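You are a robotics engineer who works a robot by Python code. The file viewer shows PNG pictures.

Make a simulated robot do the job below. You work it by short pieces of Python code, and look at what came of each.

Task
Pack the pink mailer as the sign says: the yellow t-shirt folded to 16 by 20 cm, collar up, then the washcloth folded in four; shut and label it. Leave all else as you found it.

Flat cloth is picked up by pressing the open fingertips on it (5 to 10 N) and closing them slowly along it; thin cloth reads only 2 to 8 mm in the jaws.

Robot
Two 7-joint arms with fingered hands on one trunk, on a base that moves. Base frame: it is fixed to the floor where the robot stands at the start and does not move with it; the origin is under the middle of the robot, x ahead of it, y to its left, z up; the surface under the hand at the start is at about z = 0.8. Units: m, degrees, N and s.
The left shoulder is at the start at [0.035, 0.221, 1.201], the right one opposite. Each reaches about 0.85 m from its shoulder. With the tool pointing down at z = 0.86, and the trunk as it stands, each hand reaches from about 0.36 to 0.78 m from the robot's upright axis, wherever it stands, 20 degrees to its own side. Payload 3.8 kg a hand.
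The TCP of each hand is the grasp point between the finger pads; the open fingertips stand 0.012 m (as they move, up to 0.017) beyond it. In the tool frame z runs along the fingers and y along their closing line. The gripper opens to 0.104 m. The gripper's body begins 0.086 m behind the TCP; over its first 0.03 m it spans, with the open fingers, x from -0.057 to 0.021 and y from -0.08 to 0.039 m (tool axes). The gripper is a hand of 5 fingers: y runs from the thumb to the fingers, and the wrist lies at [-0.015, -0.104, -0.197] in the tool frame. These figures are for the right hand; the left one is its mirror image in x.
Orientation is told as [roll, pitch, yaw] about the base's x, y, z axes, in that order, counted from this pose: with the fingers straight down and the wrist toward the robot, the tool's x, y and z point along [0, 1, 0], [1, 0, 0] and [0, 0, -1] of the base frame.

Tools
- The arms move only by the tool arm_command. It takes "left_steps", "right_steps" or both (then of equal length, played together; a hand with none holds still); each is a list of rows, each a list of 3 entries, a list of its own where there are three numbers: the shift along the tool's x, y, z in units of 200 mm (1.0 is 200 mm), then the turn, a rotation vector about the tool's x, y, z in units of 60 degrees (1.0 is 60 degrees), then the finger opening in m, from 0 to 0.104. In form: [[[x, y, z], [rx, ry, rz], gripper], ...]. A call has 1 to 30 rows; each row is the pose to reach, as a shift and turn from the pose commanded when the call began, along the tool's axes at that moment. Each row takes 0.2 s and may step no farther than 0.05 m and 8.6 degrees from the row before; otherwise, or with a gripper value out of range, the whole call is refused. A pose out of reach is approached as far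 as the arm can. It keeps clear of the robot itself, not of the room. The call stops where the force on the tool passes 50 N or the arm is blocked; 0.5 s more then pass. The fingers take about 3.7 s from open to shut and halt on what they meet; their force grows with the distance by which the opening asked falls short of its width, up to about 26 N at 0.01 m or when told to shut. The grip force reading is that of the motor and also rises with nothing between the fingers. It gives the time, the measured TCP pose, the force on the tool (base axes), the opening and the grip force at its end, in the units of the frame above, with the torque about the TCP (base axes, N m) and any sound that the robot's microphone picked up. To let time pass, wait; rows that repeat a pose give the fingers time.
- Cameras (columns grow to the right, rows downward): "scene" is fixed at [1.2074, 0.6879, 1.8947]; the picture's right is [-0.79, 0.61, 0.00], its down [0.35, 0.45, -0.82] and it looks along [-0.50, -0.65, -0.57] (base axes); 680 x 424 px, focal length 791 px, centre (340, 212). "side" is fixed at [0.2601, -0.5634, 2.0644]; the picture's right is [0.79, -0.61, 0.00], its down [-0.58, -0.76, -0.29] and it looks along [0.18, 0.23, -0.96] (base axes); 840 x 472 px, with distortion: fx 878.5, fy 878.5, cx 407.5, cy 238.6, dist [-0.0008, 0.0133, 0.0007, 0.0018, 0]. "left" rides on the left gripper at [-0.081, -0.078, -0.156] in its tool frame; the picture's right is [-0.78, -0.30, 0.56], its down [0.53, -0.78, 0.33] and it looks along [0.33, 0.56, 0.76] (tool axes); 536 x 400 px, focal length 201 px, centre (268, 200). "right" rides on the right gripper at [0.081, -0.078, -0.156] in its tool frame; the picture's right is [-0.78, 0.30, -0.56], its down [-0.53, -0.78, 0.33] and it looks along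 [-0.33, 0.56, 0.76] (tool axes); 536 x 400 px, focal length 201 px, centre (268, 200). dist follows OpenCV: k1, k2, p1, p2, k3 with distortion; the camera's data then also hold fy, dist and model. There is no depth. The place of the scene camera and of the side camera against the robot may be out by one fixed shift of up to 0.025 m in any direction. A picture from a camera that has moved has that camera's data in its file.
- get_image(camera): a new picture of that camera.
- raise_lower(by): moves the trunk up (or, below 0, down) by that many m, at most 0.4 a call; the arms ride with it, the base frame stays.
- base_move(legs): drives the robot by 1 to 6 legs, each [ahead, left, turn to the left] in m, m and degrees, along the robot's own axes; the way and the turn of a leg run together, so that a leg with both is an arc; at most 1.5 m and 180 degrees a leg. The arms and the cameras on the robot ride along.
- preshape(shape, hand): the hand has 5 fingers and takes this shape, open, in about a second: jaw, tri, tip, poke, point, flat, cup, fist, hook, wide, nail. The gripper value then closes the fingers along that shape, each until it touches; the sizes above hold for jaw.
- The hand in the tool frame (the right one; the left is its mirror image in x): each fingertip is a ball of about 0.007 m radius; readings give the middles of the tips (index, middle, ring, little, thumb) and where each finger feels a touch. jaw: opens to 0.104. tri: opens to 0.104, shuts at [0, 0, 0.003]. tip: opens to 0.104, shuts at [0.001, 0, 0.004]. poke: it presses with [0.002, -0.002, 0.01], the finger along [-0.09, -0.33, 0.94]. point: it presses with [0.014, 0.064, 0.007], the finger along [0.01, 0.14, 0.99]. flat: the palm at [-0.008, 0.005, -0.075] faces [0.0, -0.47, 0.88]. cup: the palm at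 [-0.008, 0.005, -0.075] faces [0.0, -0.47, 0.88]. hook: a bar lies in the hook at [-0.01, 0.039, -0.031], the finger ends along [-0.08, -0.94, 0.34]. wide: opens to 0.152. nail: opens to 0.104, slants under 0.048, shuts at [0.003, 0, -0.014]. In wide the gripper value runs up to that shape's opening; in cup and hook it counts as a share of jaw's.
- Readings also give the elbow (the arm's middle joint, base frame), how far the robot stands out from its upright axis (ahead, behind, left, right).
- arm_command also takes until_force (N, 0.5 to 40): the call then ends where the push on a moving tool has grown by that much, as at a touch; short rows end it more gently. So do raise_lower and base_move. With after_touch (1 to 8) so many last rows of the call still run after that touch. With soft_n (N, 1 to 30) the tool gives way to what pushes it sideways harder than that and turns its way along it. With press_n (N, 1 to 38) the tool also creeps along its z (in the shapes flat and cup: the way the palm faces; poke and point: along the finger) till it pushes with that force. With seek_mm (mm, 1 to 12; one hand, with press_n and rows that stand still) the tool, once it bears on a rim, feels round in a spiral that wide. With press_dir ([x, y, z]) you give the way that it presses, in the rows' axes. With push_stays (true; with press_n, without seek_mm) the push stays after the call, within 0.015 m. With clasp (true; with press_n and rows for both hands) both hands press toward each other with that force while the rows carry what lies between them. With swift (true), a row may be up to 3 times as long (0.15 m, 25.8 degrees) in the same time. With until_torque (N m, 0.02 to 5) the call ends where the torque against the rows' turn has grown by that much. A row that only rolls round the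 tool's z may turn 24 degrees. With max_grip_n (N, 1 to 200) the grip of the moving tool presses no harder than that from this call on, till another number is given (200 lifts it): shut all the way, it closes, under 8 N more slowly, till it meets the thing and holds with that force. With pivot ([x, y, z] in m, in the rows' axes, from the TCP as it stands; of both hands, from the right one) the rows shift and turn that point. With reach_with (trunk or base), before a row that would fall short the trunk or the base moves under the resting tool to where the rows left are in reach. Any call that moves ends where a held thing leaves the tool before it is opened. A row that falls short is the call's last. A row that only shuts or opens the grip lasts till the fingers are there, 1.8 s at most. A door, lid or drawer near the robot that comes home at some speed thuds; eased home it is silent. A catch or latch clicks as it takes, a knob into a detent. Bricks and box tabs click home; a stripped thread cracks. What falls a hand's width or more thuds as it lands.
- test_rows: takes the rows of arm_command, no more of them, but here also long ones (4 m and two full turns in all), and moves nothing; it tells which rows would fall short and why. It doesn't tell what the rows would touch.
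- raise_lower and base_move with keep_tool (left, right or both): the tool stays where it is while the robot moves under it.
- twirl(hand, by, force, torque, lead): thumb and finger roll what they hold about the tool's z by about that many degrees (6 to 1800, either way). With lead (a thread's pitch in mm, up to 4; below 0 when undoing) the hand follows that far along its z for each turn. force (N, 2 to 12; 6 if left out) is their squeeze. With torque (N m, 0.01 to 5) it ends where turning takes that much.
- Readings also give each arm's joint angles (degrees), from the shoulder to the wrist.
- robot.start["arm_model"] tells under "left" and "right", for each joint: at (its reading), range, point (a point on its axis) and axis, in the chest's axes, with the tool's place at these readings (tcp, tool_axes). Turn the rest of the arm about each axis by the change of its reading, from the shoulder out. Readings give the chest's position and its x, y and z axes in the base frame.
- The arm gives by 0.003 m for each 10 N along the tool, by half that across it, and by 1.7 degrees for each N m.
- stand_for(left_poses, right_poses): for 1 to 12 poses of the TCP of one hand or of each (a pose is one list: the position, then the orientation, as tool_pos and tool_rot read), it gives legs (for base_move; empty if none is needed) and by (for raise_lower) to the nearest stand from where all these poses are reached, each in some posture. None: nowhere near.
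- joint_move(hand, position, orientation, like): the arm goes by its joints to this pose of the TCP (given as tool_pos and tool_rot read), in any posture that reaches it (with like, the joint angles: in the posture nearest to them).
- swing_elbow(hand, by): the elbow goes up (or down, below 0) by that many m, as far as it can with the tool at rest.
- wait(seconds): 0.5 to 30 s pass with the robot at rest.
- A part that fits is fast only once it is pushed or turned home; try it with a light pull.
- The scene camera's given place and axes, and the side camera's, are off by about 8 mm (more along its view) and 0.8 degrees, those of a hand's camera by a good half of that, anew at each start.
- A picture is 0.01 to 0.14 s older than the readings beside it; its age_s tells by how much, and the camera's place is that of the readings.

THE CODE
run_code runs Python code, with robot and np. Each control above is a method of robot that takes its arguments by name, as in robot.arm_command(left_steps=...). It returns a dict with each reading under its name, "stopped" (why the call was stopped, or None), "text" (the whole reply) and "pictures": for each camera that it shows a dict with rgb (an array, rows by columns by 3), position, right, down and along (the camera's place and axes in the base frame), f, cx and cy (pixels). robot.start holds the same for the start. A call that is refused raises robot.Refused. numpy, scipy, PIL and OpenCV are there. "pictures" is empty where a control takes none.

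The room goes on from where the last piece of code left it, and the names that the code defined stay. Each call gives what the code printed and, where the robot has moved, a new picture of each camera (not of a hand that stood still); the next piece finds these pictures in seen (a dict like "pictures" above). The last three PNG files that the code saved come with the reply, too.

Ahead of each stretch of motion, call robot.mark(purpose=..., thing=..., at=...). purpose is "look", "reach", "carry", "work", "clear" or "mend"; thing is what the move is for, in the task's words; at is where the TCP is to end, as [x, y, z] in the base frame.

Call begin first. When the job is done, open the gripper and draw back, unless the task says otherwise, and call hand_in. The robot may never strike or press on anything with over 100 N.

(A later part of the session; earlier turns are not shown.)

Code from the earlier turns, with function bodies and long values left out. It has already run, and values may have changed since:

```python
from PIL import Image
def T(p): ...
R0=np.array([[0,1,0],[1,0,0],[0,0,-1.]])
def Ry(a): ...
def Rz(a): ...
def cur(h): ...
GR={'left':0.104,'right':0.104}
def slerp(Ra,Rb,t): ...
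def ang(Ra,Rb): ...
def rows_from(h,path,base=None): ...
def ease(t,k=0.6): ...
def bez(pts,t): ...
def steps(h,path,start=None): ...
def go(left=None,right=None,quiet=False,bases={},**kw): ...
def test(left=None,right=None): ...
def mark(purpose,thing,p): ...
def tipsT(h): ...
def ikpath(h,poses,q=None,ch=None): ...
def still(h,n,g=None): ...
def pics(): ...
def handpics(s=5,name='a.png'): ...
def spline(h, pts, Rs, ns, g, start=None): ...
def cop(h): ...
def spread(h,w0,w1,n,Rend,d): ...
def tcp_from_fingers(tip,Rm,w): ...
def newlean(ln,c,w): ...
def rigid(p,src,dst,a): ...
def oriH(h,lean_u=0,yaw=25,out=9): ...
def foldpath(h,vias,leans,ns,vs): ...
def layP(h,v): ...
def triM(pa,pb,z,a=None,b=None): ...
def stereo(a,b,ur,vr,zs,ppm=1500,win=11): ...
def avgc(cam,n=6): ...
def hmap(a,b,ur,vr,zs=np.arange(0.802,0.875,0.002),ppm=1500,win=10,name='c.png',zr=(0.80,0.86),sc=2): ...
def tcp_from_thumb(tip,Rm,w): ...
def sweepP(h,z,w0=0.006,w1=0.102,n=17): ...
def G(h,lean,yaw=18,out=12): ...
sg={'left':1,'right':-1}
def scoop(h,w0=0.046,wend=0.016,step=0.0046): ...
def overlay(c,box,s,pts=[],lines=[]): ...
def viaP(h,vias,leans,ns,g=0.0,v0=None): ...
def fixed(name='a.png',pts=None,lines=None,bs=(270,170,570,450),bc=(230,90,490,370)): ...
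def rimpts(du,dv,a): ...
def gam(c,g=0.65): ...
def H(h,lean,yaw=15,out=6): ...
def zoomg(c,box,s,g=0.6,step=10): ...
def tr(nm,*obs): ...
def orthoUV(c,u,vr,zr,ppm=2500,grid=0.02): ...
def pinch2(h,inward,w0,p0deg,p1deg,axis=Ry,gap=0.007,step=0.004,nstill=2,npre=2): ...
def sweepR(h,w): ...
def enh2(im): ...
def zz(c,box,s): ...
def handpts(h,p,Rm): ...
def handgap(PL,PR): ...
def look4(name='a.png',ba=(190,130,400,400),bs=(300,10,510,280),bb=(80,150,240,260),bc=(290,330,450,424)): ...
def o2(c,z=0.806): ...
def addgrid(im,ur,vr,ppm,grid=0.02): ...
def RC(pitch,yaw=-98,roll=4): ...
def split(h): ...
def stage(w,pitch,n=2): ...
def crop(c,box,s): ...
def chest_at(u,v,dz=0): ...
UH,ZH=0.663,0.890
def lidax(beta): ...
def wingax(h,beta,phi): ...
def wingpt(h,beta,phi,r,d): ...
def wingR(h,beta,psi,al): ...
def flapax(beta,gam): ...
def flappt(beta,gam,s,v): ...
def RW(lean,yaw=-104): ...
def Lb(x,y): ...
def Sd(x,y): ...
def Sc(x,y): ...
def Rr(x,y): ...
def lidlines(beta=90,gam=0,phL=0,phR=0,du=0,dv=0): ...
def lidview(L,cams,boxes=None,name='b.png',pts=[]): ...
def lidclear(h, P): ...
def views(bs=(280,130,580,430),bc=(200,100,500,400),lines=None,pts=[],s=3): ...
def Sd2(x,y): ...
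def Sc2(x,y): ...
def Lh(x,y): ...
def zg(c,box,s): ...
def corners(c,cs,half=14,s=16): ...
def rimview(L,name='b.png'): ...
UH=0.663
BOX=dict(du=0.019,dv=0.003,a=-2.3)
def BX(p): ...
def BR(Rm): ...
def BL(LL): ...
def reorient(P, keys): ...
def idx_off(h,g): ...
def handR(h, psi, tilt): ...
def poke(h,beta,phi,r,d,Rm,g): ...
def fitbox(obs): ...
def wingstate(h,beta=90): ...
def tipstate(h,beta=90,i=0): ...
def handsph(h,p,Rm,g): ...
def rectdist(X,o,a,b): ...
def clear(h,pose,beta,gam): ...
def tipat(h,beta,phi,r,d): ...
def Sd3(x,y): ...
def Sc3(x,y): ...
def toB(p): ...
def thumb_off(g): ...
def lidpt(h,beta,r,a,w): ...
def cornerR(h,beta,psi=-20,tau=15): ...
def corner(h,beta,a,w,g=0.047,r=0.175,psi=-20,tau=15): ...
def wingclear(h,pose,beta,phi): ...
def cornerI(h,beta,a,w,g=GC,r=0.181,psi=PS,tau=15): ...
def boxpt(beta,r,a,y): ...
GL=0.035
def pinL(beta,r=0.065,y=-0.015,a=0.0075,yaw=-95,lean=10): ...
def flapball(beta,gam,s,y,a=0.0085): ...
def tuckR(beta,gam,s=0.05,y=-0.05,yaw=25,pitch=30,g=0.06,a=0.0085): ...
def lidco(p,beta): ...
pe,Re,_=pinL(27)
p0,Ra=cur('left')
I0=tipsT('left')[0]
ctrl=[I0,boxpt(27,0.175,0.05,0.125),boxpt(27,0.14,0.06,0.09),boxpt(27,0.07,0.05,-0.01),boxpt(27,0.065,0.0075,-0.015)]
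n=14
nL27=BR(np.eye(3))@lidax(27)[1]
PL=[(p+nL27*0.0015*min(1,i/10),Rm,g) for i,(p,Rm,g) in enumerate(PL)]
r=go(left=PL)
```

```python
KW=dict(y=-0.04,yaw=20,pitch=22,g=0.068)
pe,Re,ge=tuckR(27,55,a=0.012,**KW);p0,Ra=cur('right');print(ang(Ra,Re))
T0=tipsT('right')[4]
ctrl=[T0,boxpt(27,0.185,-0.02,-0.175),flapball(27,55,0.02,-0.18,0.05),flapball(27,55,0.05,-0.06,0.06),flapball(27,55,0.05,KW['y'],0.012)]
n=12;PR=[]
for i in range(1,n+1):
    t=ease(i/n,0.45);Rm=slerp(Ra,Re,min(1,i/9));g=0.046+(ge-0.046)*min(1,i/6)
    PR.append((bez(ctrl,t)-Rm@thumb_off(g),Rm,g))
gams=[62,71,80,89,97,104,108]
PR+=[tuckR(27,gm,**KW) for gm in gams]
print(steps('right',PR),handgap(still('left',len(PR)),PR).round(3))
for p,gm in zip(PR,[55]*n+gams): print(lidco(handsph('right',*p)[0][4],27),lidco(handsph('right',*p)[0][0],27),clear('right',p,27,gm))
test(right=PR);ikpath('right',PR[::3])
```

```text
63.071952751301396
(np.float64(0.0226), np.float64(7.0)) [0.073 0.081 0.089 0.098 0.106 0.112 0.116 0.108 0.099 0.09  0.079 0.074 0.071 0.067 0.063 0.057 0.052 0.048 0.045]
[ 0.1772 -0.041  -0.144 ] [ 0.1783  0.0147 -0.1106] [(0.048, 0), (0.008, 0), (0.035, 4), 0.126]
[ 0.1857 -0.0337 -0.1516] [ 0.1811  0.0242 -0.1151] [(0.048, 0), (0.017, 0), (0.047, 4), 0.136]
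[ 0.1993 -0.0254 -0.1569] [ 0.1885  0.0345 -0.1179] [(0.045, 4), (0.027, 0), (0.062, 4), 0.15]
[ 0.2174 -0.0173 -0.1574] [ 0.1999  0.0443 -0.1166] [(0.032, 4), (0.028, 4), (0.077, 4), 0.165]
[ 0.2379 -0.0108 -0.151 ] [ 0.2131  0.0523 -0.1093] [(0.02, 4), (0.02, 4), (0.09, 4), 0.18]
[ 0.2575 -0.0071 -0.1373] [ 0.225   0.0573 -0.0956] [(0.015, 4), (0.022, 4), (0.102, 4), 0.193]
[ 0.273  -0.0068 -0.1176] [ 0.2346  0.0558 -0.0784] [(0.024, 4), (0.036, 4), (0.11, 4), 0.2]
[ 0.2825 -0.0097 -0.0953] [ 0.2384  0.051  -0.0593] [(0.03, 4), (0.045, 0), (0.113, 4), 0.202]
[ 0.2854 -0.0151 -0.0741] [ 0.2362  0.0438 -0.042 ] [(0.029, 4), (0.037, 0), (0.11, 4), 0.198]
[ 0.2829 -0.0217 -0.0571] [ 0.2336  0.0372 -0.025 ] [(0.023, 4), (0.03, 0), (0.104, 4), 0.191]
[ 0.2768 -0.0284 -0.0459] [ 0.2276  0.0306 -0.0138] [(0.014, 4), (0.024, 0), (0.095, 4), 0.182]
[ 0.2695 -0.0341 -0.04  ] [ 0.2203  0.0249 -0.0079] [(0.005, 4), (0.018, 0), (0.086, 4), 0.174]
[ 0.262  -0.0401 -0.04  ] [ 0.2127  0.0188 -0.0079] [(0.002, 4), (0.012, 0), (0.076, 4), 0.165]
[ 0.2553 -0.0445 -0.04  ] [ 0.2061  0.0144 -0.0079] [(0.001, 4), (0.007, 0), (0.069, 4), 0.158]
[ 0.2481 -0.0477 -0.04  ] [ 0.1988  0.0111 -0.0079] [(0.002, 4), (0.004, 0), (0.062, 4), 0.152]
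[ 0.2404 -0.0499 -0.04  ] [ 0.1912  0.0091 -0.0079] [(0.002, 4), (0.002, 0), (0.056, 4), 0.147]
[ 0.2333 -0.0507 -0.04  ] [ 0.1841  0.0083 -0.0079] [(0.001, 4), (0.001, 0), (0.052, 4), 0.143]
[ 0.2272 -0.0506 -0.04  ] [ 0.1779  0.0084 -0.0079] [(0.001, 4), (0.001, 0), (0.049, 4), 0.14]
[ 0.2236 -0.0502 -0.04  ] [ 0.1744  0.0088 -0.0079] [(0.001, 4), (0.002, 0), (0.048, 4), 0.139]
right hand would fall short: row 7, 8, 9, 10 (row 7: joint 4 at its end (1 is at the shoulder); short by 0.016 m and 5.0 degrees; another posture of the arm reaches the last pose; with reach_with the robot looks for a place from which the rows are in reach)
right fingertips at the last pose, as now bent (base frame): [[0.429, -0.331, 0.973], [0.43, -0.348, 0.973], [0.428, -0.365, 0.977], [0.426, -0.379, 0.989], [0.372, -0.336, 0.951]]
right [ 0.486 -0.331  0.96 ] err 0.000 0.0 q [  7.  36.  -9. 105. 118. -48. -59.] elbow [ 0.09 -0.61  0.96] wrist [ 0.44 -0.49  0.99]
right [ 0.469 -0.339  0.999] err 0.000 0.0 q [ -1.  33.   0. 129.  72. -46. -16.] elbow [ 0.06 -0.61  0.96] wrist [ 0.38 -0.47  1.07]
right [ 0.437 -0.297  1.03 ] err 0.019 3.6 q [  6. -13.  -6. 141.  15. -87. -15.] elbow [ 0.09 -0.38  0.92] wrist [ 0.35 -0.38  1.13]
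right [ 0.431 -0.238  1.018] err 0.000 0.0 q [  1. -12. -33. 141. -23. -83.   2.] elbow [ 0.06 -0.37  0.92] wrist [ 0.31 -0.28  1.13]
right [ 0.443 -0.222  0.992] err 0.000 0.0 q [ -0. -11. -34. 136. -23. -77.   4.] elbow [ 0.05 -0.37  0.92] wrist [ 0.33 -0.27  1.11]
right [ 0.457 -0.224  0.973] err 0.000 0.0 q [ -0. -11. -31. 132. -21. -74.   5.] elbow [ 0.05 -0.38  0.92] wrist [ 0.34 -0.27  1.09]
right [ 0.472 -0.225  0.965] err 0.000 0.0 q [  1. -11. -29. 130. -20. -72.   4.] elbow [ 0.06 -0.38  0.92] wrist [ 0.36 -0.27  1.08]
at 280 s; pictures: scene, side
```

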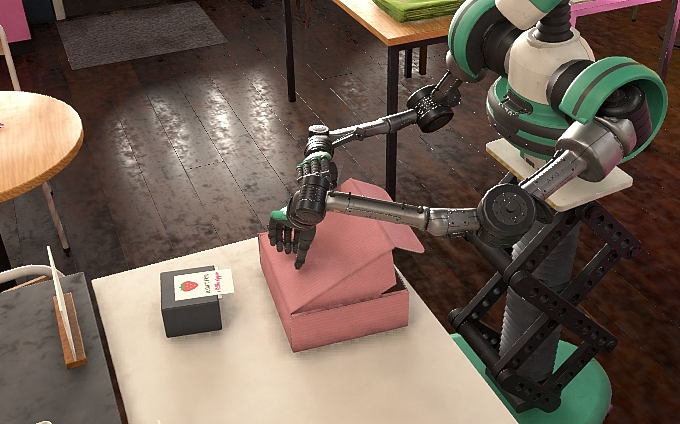

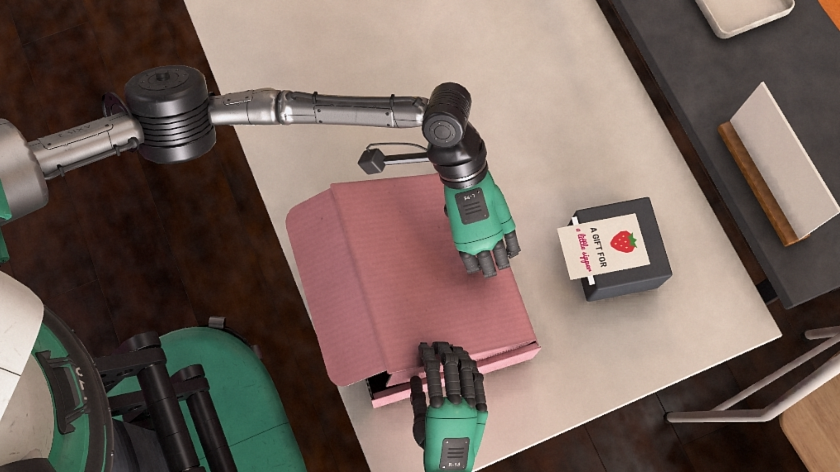

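```python
KW=dict(y=-0.052,yaw=18,pitch=22,g=0.068)
pe,Re,ge=tuckR(27,55,a=0.012,**KW)
ctrl=[T0,boxpt(27,0.172,-0.01,-0.175),boxpt(27,0.19,0.05,-0.17),boxpt(27,0.25,0.025,-0.06),flapball(27,55,0.05,KW['y'],0.012)]
n=13;PR=[]
for i in range(1,n+1):
    t=ease(i/n,0.45);Rm=slerp(Ra,Re,min(1,i/10));g=0.046+(ge-0.046)*min(1,i/6)
    PR.append((bez(ctrl,t)-Rm@thumb_off(g),Rm,g))
PR+=[tuckR(27,gm,**KW) for gm in gams]
print(steps('right',PR),handgap(still('left',len(PR)),PR).round(3))
for p,gm in zip(PR,[55]*n+gams): print(lidco(handsph('right',*p)[0][4],27),lidco(handsph('right',*p)[0][0],27),clear('right',p,27,gm))
A,ra=handsph('left',*still('left',1)[0]);B,rb=handsph('right',*PR[-1]);D=np.linalg.norm(A[:,None]-B[None],axis=2)-ra[:,None]-rb[None];print(D.min(),np.unravel_index(D.argmin(),D.shape))
test(right=PR)
```

```text
(np.float64(0.0213), np.float64(6.5)) [0.07  0.072 0.071 0.07  0.069 0.067 0.066 0.067 0.068 0.067 0.07  0.075 0.081 0.077 0.073 0.068 0.063 0.058 0.052 0.049]
[ 0.1734 -0.0393 -0.1433] [ 0.1748  0.0164 -0.1101] [(0.052, 0), (0.009, 0), (0.035, 4), 0.126]
[ 0.1742 -0.0294 -0.15  ] [ 0.1706  0.0288 -0.1138] [(0.06, 0), (0.022, 0), (0.045, 4), 0.135]
[ 0.1767 -0.0176 -0.1547] [ 0.1671  0.0428 -0.1162] [(0.058, 4), (0.026, 4), (0.058, 4), 0.147]
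[ 0.1814 -0.0051 -0.1557] [ 0.1656  0.0573 -0.1154] [(0.052, 4), (0.022, 4), (0.071, 4), 0.16]
[ 0.1886  0.0063 -0.1514] [ 0.166   0.0705 -0.1101] [(0.044, 4), (0.018, 4), (0.083, 4), 0.173]
[ 0.1986  0.0149 -0.1413] [ 0.169   0.0806 -0.0997] [(0.033, 4), (0.014, 4), (0.094, 4), 0.185]
[ 0.2107  0.0188 -0.1262] [ 0.1755  0.083  -0.0867] [(0.021, 4), (0.012, 4), (0.103, 4), 0.194]
[ 0.224   0.0175 -0.1081] [ 0.1834  0.0802 -0.0713] [(0.012, 4), (0.011, 4), (0.108, 4), 0.199]
[ 0.2372  0.0113 -0.0897] [ 0.1915  0.0723 -0.0562] [(0.006, 4), (0.006, 4), (0.109, 4), 0.2]
[ 0.2489  0.0013 -0.0737] [ 0.1988  0.0608 -0.0441] [(0.008, 4), (0.011, 4), (0.105, 4), 0.196]
[ 0.2584 -0.0108 -0.0619] [ 0.2082  0.0487 -0.0323] [(0.009, 4), (0.022, 4), (0.099, 4), 0.19]
[ 0.2651 -0.0231 -0.0549] [ 0.2149  0.0364 -0.0253] [(0.008, 4), (0.029, 0), (0.092, 4), 0.182]
[ 0.2695 -0.0341 -0.052 ] [ 0.2193  0.0254 -0.0224] [(0.005, 4), (0.018, 0), (0.086, 4), 0.174]
[ 0.262  -0.0401 -0.052 ] [ 0.2118  0.0192 -0.0224] [(0.001, 4), (0.012, 0), (0.076, 4), 0.165]
[ 0.2553 -0.0445 -0.052 ] [ 0.2051  0.0149 -0.0224] [(0.002, 4), (0.008, 0), (0.069, 4), 0.158]
[ 0.2481 -0.0477 -0.052 ] [ 0.1979  0.0116 -0.0224] [(0.001, 4), (0.005, 0), (0.062, 4), 0.152]
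[ 0.2404 -0.0499 -0.052 ] [ 0.1902  0.0096 -0.0224] [(0.002, 4), (0.003, 0), (0.056, 4), 0.147]
[ 0.2333 -0.0507 -0.052 ] [ 0.1832  0.0088 -0.0224] [(0.002, 4), (0.002, 0), (0.052, 4), 0.143]
[ 0.2272 -0.0506 -0.052 ] [ 0.177   0.0088 -0.0224] [(0.002, 4), (0.002, 0), (0.049, 4), 0.14]
[ 0.2236 -0.0502 -0.052 ] [ 0.1734  0.0093 -0.0224] [(0.001, 4), (0.002, 0), (0.048, 4), 0.139]
0.061716522406832335 (np.int64(9), np.int64(7))
every row is in reach
right fingertips at the last pose, as now bent (base frame): [[0.425, -0.344, 0.973], [0.425, -0.361, 0.973], [0.423, -0.378, 0.977], [0.42, -0.392, 0.989], [0.368, -0.348, 0.951]]
at 280 s; pictures: scene, side
```

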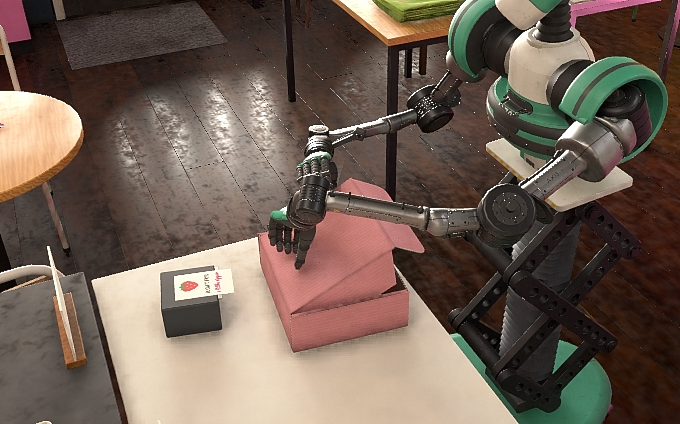

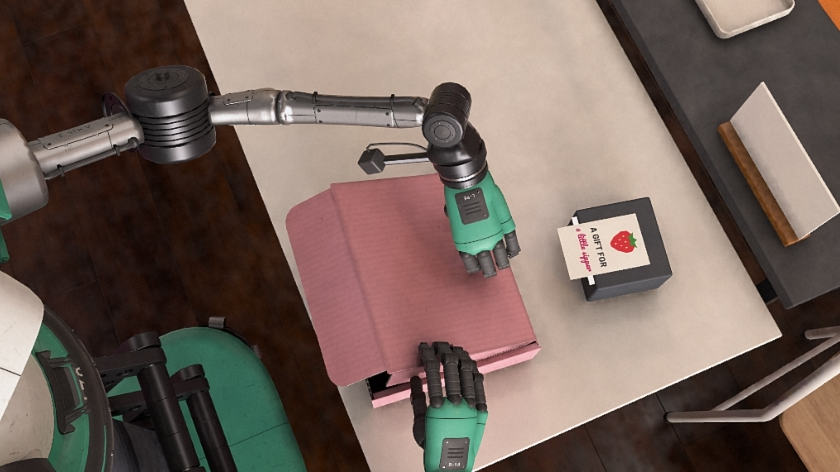

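```python
ctrl=[T0,boxpt(27,0.172,-0.01,-0.175),boxpt(27,0.19,0.055,-0.17),boxpt(27,0.255,0.037,-0.06),flapball(27,55,0.05,KW['y'],0.014)]
PR=[]
for i in range(1,n+1):
    t=ease(i/n,0.45);Rm=slerp(Ra,Re,min(1,i/10));g=0.046+(ge-0.046)*min(1,i/6)
    PR.append((bez(ctrl,t)-Rm@thumb_off(g),Rm,g))
print([clear('right',p,27,55)[0][0] for p in PR])
PT=[tuckR(27,gm,**KW) for gm in gams]
t=robot.test_rows(right_steps=rows_from('right',PR+PT))['text'];print(t[:200])
if 'every row' in t:
    mark('reach','mailer flap',PR[-1][0])
    r=go(right=PR,quiet=True);print(r['stopped'],T(r['left_ft_force']),r.get('right_touch'))
    mark('work','mailer flap',PT[-1][0])
    r=go(right=PT)
    for h in sg: print(h,r.get(h+'_touch'),lidco(tipsT(h)[0],27),lidco(tipsT(h)[4],27))
    Lc,Rc,sd,sc=views(bs=(270,60,600,460),bc=(200,60,500,400),lines=BL(lidlines(beta=27,gam=108,phL=90,phR=90)))
```

```text
[0.052, 0.06, 0.057, 0.052, 0.044, 0.034, 0.024, 0.017, 0.013, 0.014, 0.014, 0.011, 0.007]
every row is in reach
right fingertips at the last pose, as now bent (base frame): [[0.425, -0.344, 0.973], [0.425, -0.361, 0.973], [0.423, -0.378, 0.977], [0.42, -0.392, 0.989], [0.368, -0.348, 0.951
None [ 1.3125 -0.2781  3.7   ] None
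t 285.2 stopped: None
  left uvz [ 0.615  -0.2032  0.9333] rpyT [  10.2    1.1 -100.3] F [ 2.8 -0.9  2.6] w 0.0357 gf 0.1 q [69.9, 14.9, -53.3, 57.1, 84.0, -78.1, -73.5]
  right uvz [ 0.4703 -0.2389  0.9653] rpyT [ -0.2 -21.9  12.3] F [-4.   0.2  0.9] w 0.0695 gf 0.0 q [31.4, 27.9, -51.2, 130.9, -3.6, -82.1, 49.0]
  | left_touch: [[-0.0099, 0.0249, 0.0125], -, -, -, -]
  | right_touch: [-, -, -, -, [-0.0019, -0.0411, 0.0063]]
  | right joints allow a turn about the tool's z of: [70.0, -250.0]
left [[-0.0099, 0.0249, 0.0125], None, None, None, None] [ 0.0651  0.0095 -0.0149] [0.0576 0.0161 0.0339]
right [None, None, None, None, [-0.0019, -0.0411, 0.0063]] [ 0.1737  0.0081 -0.0231] [ 0.2262 -0.0526 -0.0536]
at 285 s; pictures: scene, right, side, c.png, a.png
```

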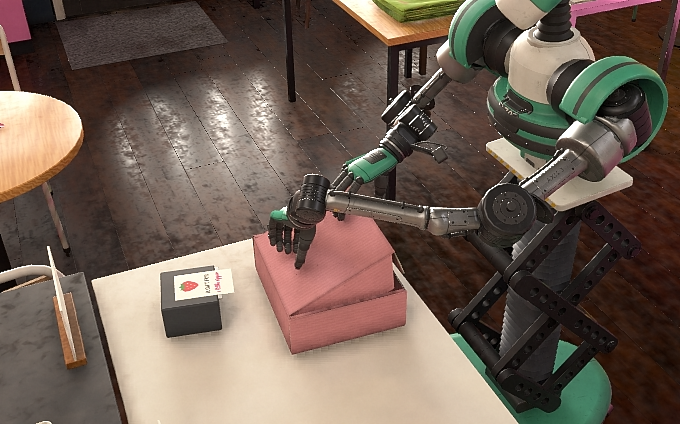

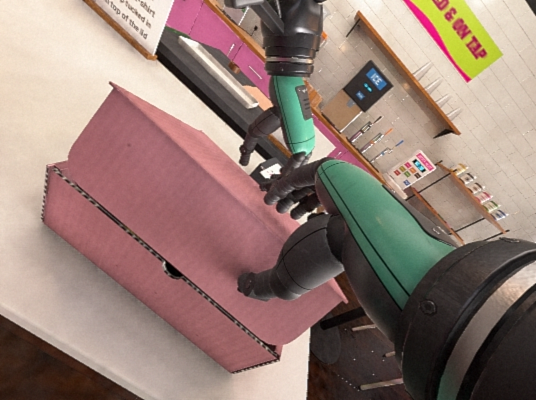

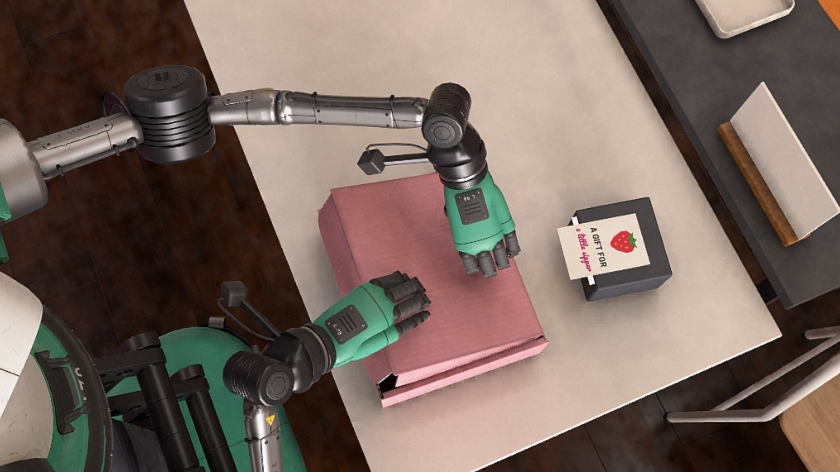

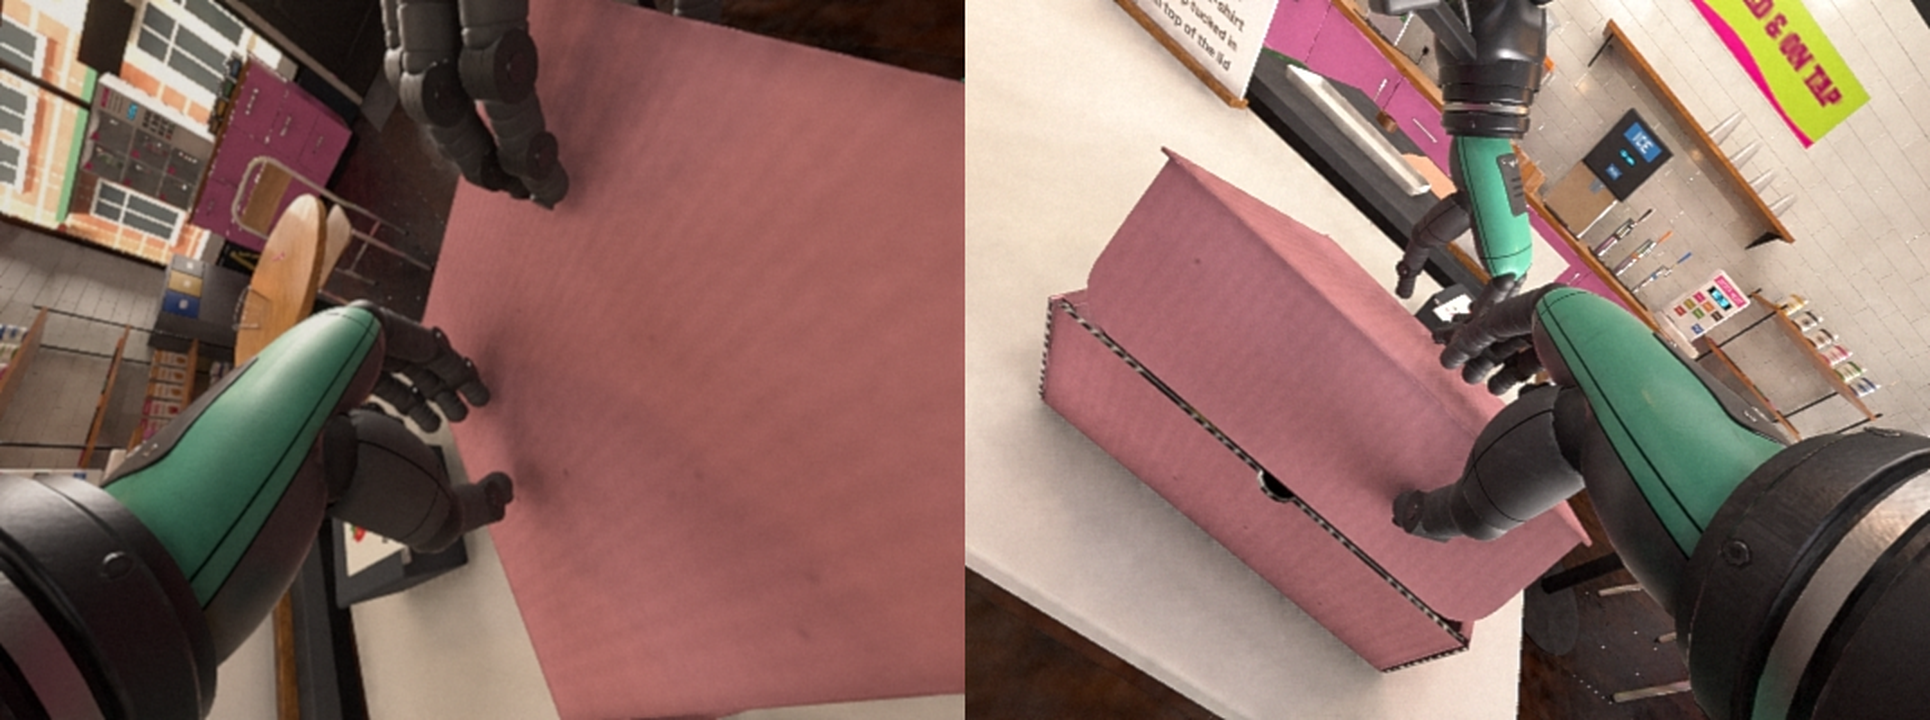

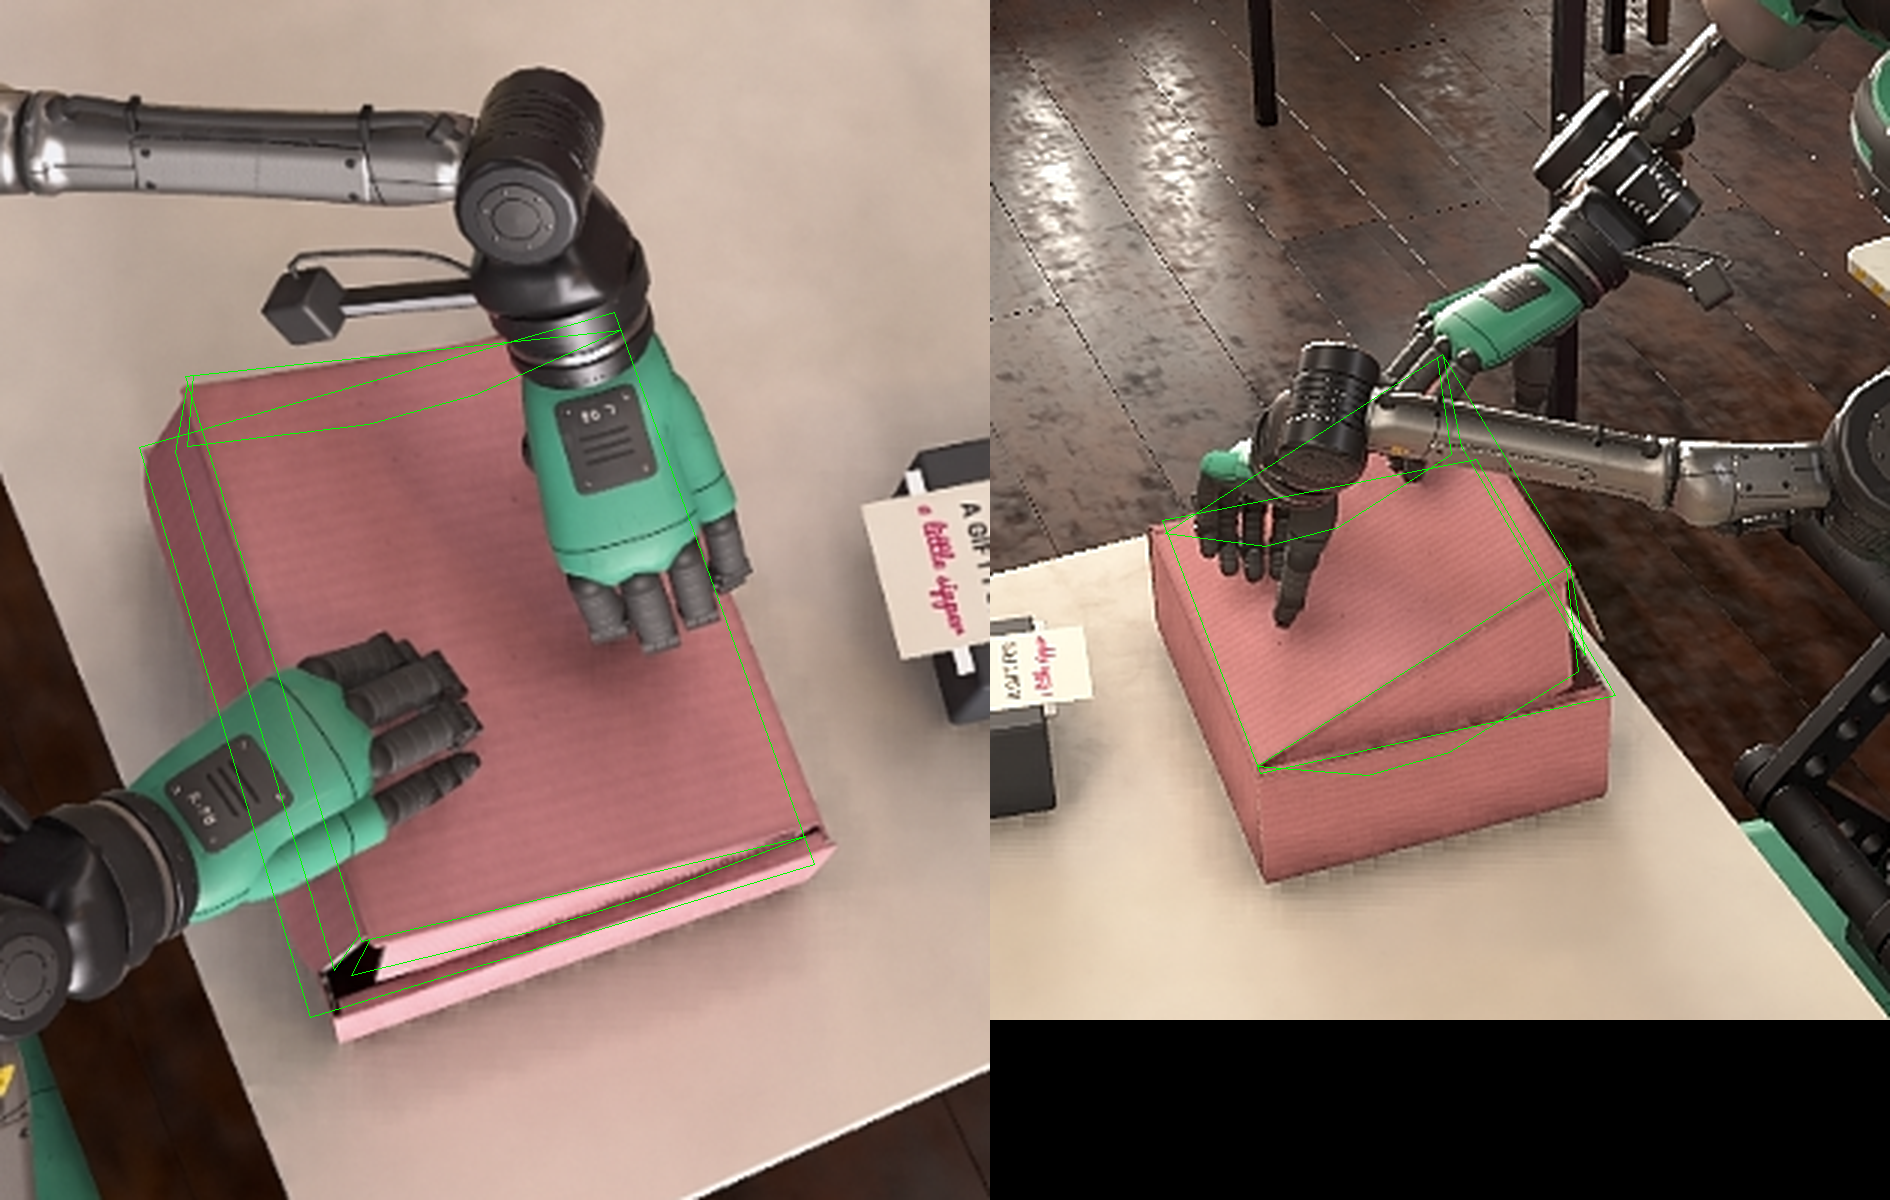

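```python
x=fitbox([(sd,3,546,341.3),(sd,0,381.3,398),(sc,2,289,316.7),(sc,1,406.7,292.5),(sc,3,253.3,236.7)])
BOX.update(du=x[0],dv=x[1],a=x[2])
for b in (24,25,26): print(b,lidco(tipsT('left')[0],b),lidco(tipsT('right')[0],b),lidco(tipsT('right')[4],b))
lidview(BL(lidlines(beta=25,gam=97,phL=90,phR=90)),[(sd,(305,170,425,420),4),(sc,(350,230,430,330),6),(Rc,(30,70,360,390),2)])
Image.fromarray(np.hstack([crop(sd,(360,350,420,410),10),crop(sc,(370,240,430,300),10),crop(Rc,(230,310,310,390),7)[:600] if False else np.pad(crop(Rc,(225,305,310,390),7),((0,5),(0,0),(0,0)))])).save('a.png')
```

```text
[ 0.0251  0.0251 -4.1229] [ 0.9  0.8 -0.4 -0.4  0.4  2.9  0.1 -1.1  0.1 -1.2]
24 [ 0.0706  0.0101 -0.0182] [ 0.1794  0.0144 -0.0239] [ 0.2356 -0.0438 -0.0524]
25 [ 0.0708  0.0089 -0.0182] [ 0.1796  0.0113 -0.0239] [ 0.2348 -0.0479 -0.0524]
26 [ 0.0709  0.0077 -0.0182] [ 0.1798  0.0081 -0.0239] [ 0.234  -0.052  -0.0524]
at 285 s; pictures: b.png, a.png
```

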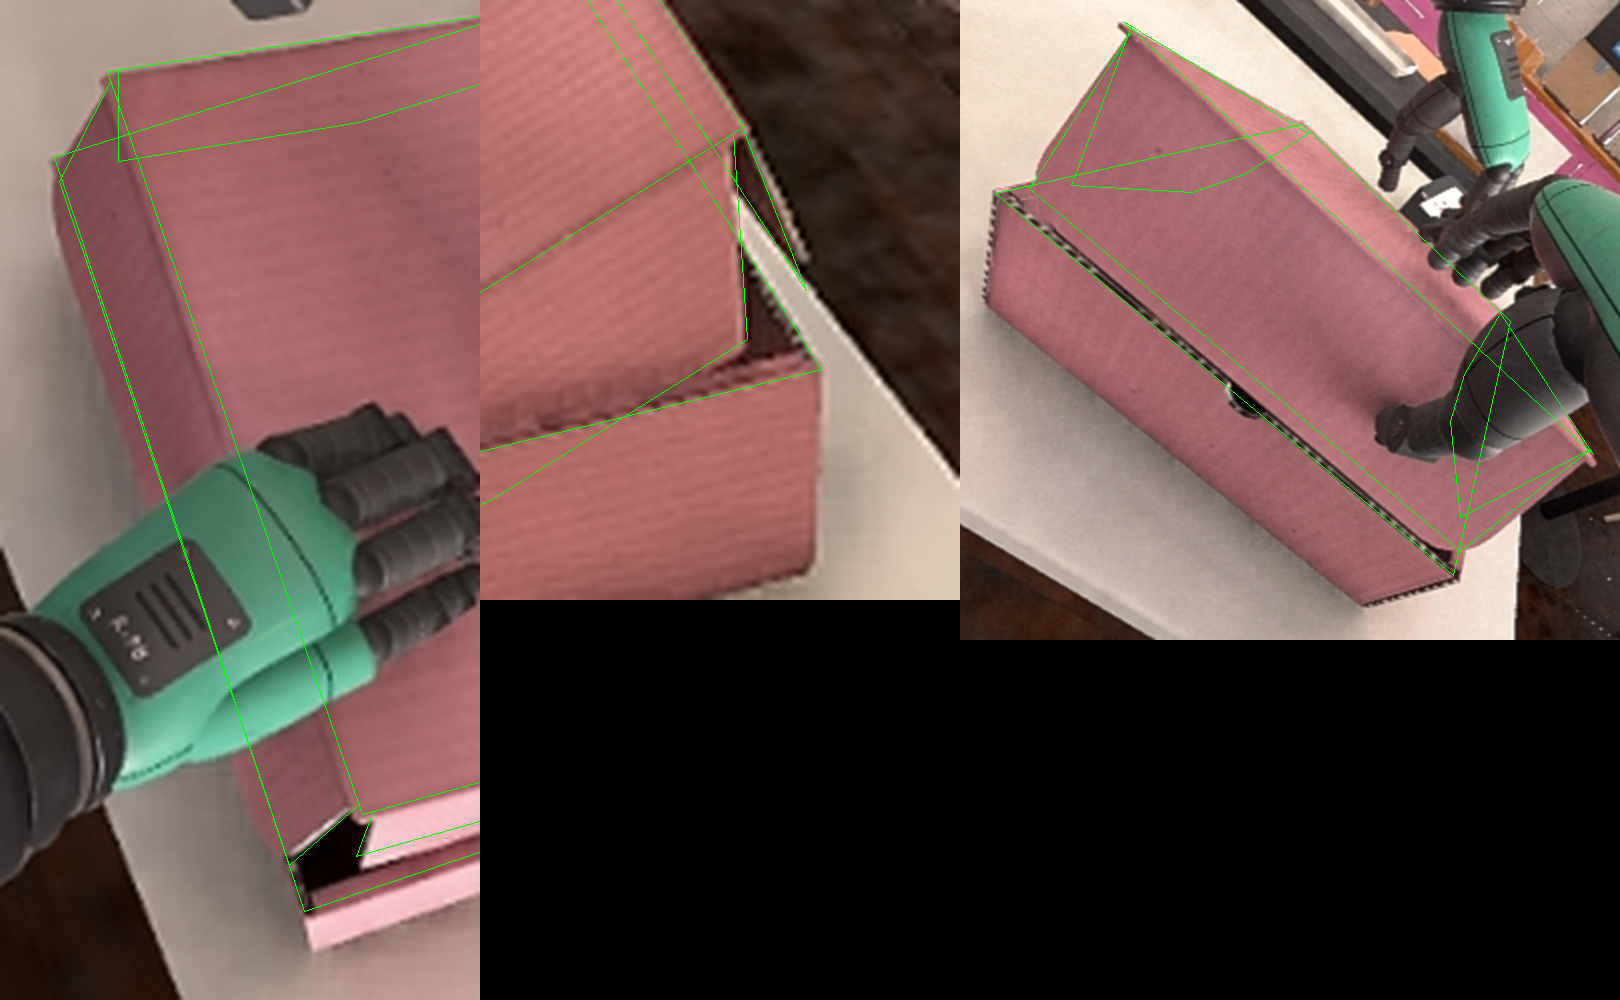

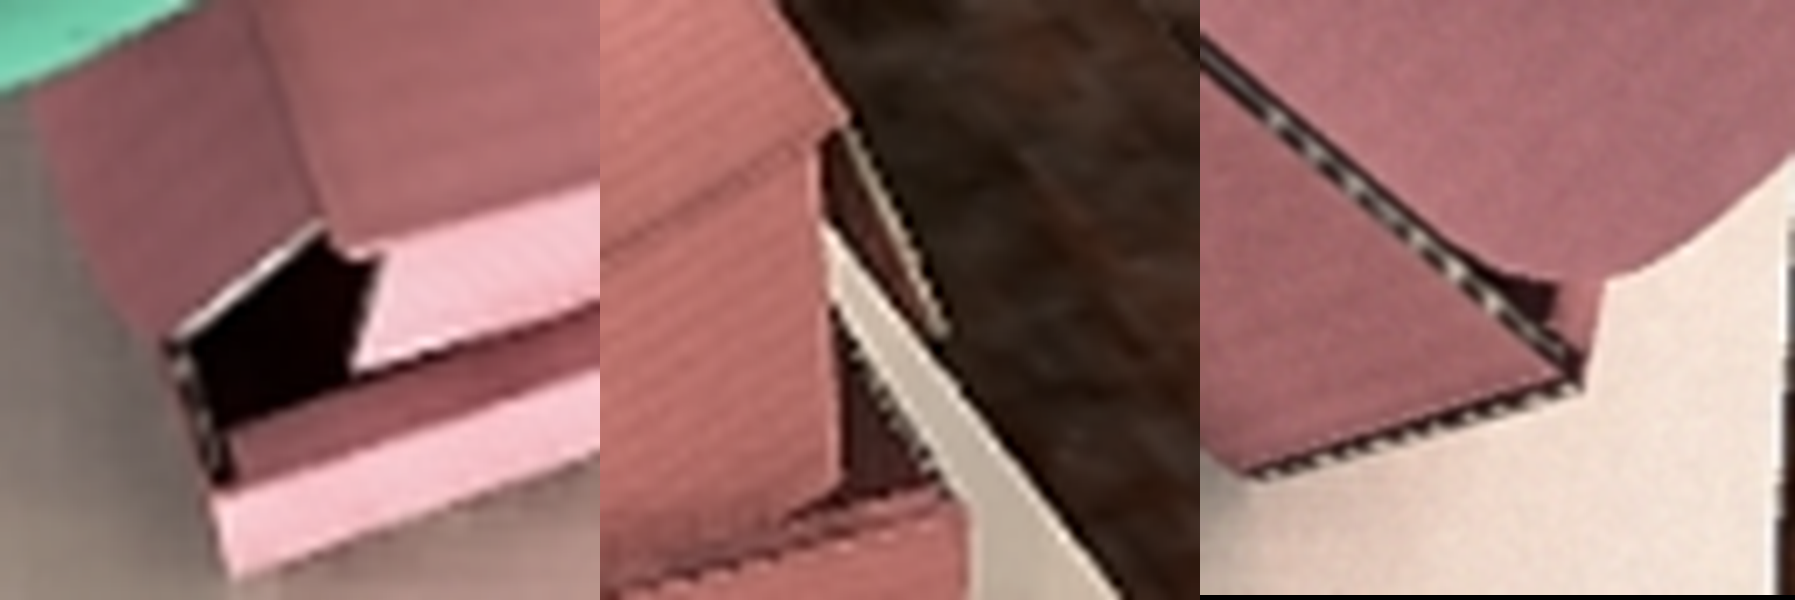

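```python
p0,Ra=cur('right');th0=tipsT('right')[4];d=boxpt(25,0.2212,-0.0435,-0.051)-th0;print(d)
PR=[(p0+d*k,Ra,GR['right']) for k in (0.3,0.6,0.85,1.0)]
mark('work','mailer flap',PR[-1][0])
r=go(right=PR)
for h in sg: print(h,r.get(h+'_touch'),lidco(tipsT(h)[0],25),lidco(tipsT(h)[4],25))
Lc,Rc=pics();sd=avgc('side');sc=avgc('scene')
def flapview(b,g):
    lidview(BL(lidlines(beta=b,gam=g,phL=90,phR=90)),[(sd,(305,170,565,420),3),(sc,(350,230,430,330),6),(Rc,(30,70,360,390),2)])
    Image.fromarray(np.hstack([crop(sd,(360,350,420,410),10),crop(sc,(370,245,430,305),10),np.pad(crop(Rc,(225,305,310,390),7),((0,5),(0,0),(0,0)))])).save('a.png')
flapview(25,107)
```

```text
[ 0.0143  0.0004 -0.0018]
t 286.6 stopped: None
  left uvz [ 0.615  -0.2033  0.9349] rpyT [  10.3    1.  -100.3] F [ 3.1 -0.   4.5] w 0.0357 gf 0.0 q [70.0, 14.9, -53.2, 57.2, 84.0, -78.1, -73.5]
  right uvz [ 0.4844 -0.2387  0.9638] rpyT [ -0.3 -21.8  12.3] F [-5.7 -0.1  0.2] w 0.0676 gf 0.1 q [32.4, 27.3, -50.5, 128.3, -2.4, -80.5, 48.3]
  | left_touch: [[-0.0094, 0.0253, 0.0123], -, -, -, -]
  | right_touch: [-, -, -, -, [-0.0024, -0.0382, 0.0056]]
  | right joints allow a turn about the tool's z of: [70.0, -250.0]
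left [[-0.0094, 0.0253, 0.0123], None, None, None, None] [ 0.0712  0.0115 -0.0185] [0.0625 0.0173 0.0301]
right [None, None, None, None, [-0.0024, -0.0382, 0.0056]] [ 0.1661  0.0158 -0.0227] [ 0.2201 -0.0419 -0.0508]
at 287 s; pictures: scene, right, side, b.png, a.png
```

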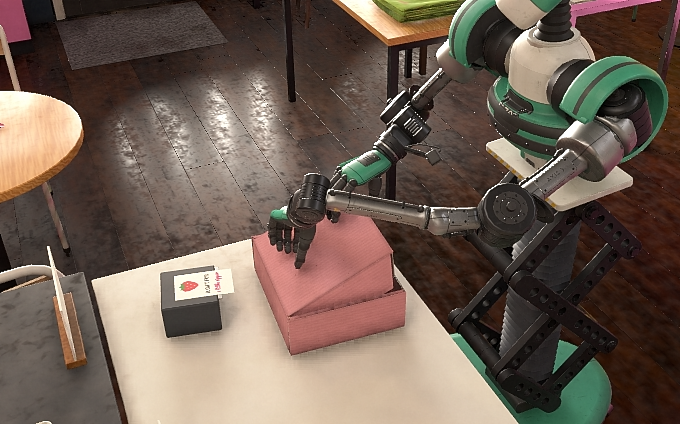

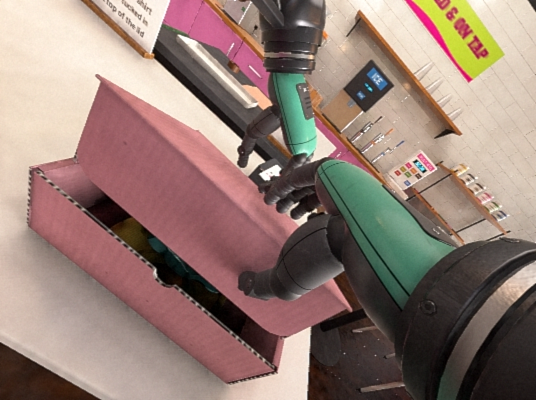

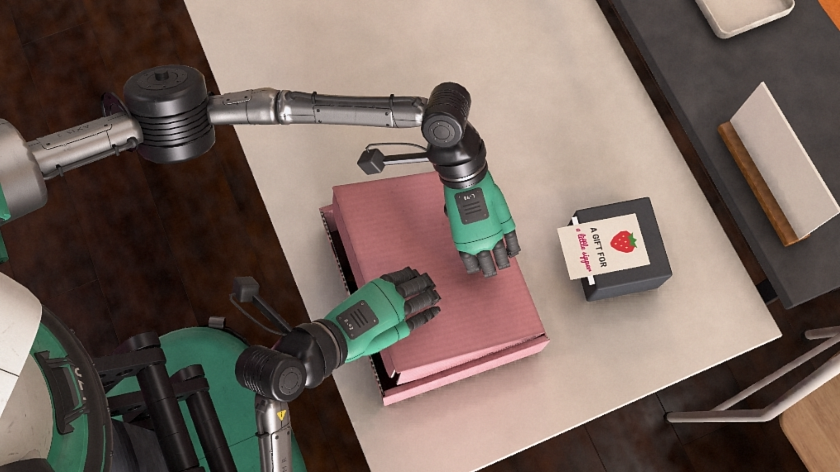

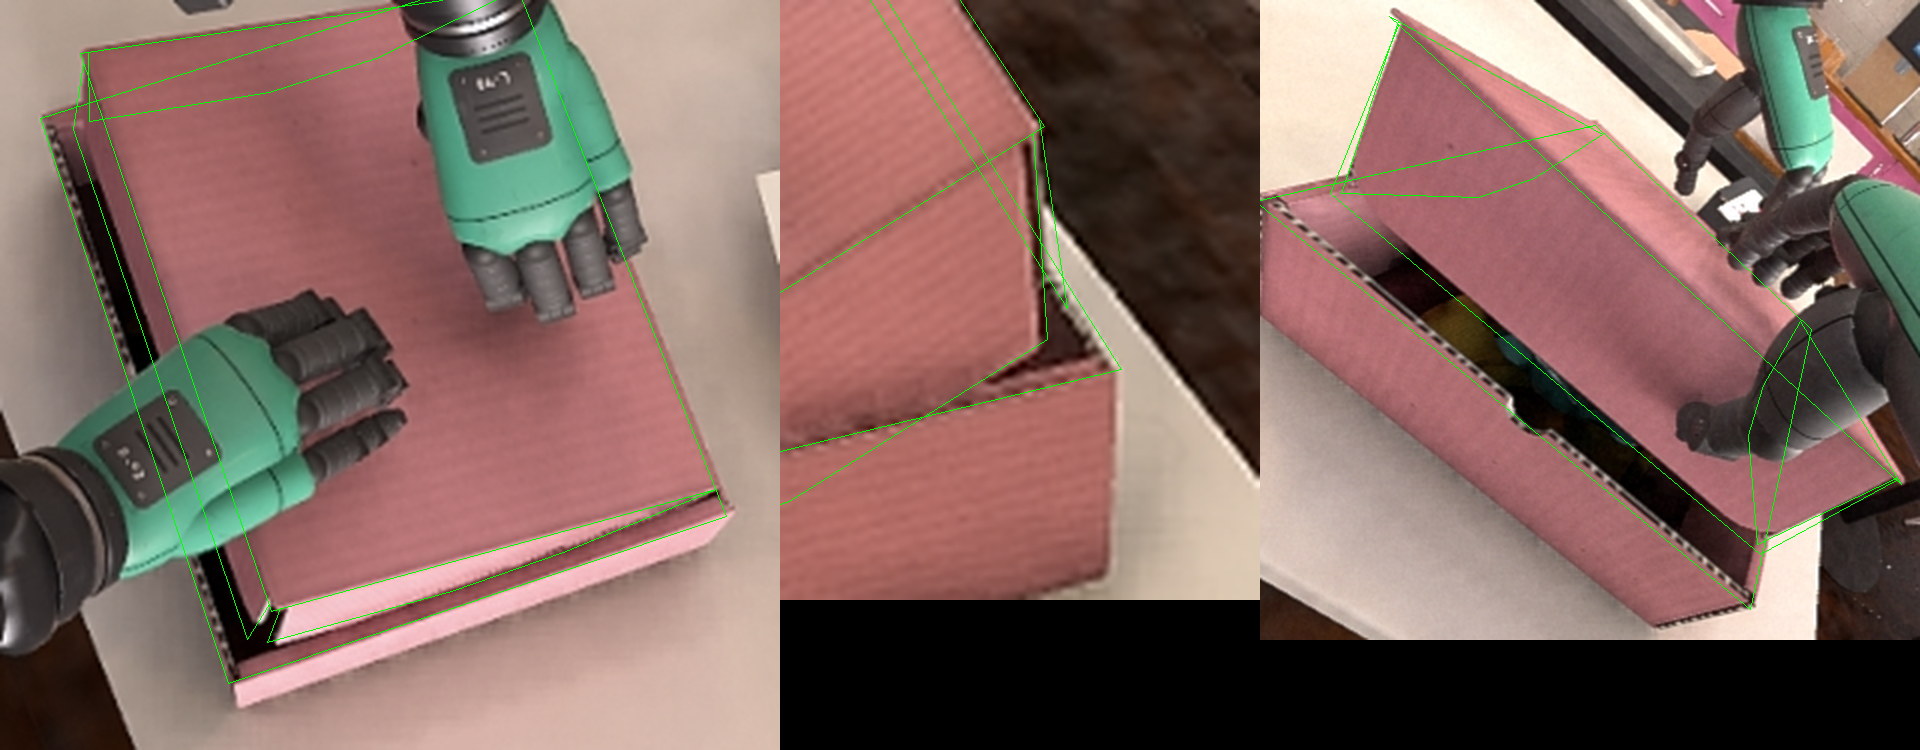

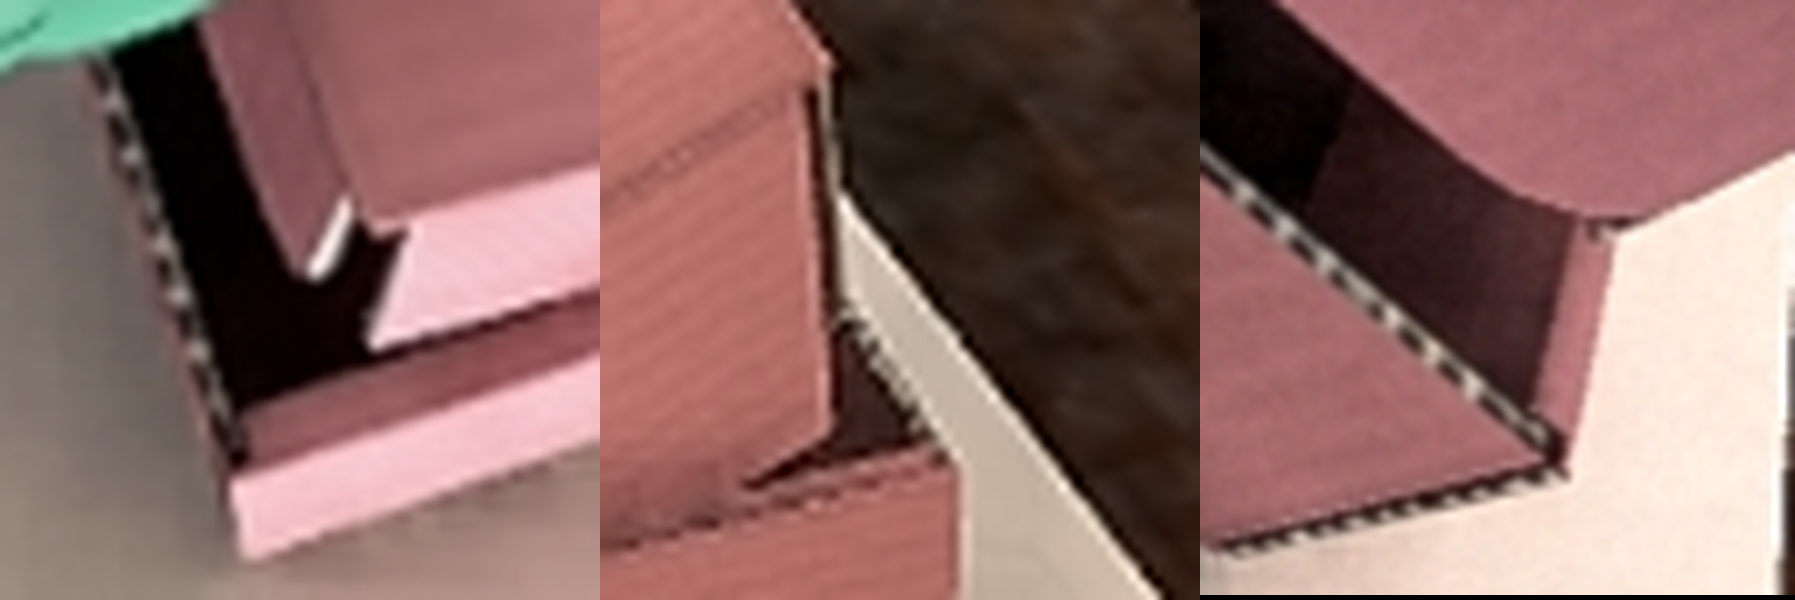

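```python
def abouthinge(pose,deg):
    # lower the lid by deg: rigid turn about the hinge line
    Q=Rz(BOX['a'])@Ry(-deg)@Rz(-BOX['a']);c=BX([UH,-0.229,ZH]);return Q@(pose[0]-c)+c,Q@pose[1]
print(lidco(abouthinge((tipsT('right')[4],np.eye(3)),9.5)[0],15.5))
degs=[1.5,3.7,6,8,9.5]
PR=[(*abouthinge(cur('right'),d),GR['right']) for d in degs]
pl,Rl=cur('left');I0=tipsT('left')[0]
PL=[(pl+abouthinge((I0,Rl),d)[0]-I0-np.array([0,0,0.0012])*min(1,d/3),Rl,GR['left']) for d in degs]
print(steps('right',PR),clear('right',PR[-1],16,109),handgap(PL,PR))
t=robot.test_rows(left_steps=rows_from('left',PL),right_steps=rows_from('right',PR))['text'];print(t[:100])
if 'every row' in t:
    mark('work','mailer flap',PR[-1][0])
    r=go(left=PL,right=PR)
    for h in sg: print(h,r.get(h+'_touch'),lidco(tipsT(h)[0],16),lidco(tipsT(h)[4],16))
    Lc,Rc=pics();sd=avgc('side');sc=avgc('scene');flapview(16,109)
```

```text
[ 0.2201 -0.0419 -0.0508]
(np.float64(0.0078), np.float64(2.3)) [(-0.004, 4), (0.008, 0), (0.01, 4), 0.101] [0.037 0.039 0.04  0.042 0.043]
every row is in reach
left fingertips at the last pose, as now bent (base frame): [[0.523, -0.369, 0
t 288.0 stopped: None
  left uvz [ 0.6107 -0.2024  0.9249] rpyT [  10.4    0.9 -100.1] F [ 4.3 -0.2  7.7] w 0.0334 gf 0.0 q [69.3, 16.5, -55.0, 59.2, 85.3, -76.3, -73.0]
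  right uvz [ 0.4745 -0.2385  0.9317] rpyT [ -3.2 -31.   13.9] F [-4.6 -0.8 -1. ] w 0.0676 gf 0.0 q [25.8, 31.7, -57.0, 128.5, -20.3, -70.3, 56.0]
  | left_touch: [[-0.0092, 0.0244, 0.0135], -, -, -, -]
  | right_touch: [-, -, -, -, [-0.0024, -0.0357, 0.006]]
  | left joints allow a turn about the tool's z of: [30.0, -200.0]
  | right joints allow a turn about the tool's z of: [80.0, -300.0]
left [[-0.0092, 0.0244, 0.0135], None, None, None, None] [ 0.0696  0.0094 -0.0182] [0.0604 0.016  0.0308]
right [None, None, None, None, [-0.0024, -0.0357, 0.006]] [ 0.1661  0.013  -0.0231] [ 0.2182 -0.0437 -0.0494]
at 288 s; pictures: scene, right, left, side, b.png, a.png
```

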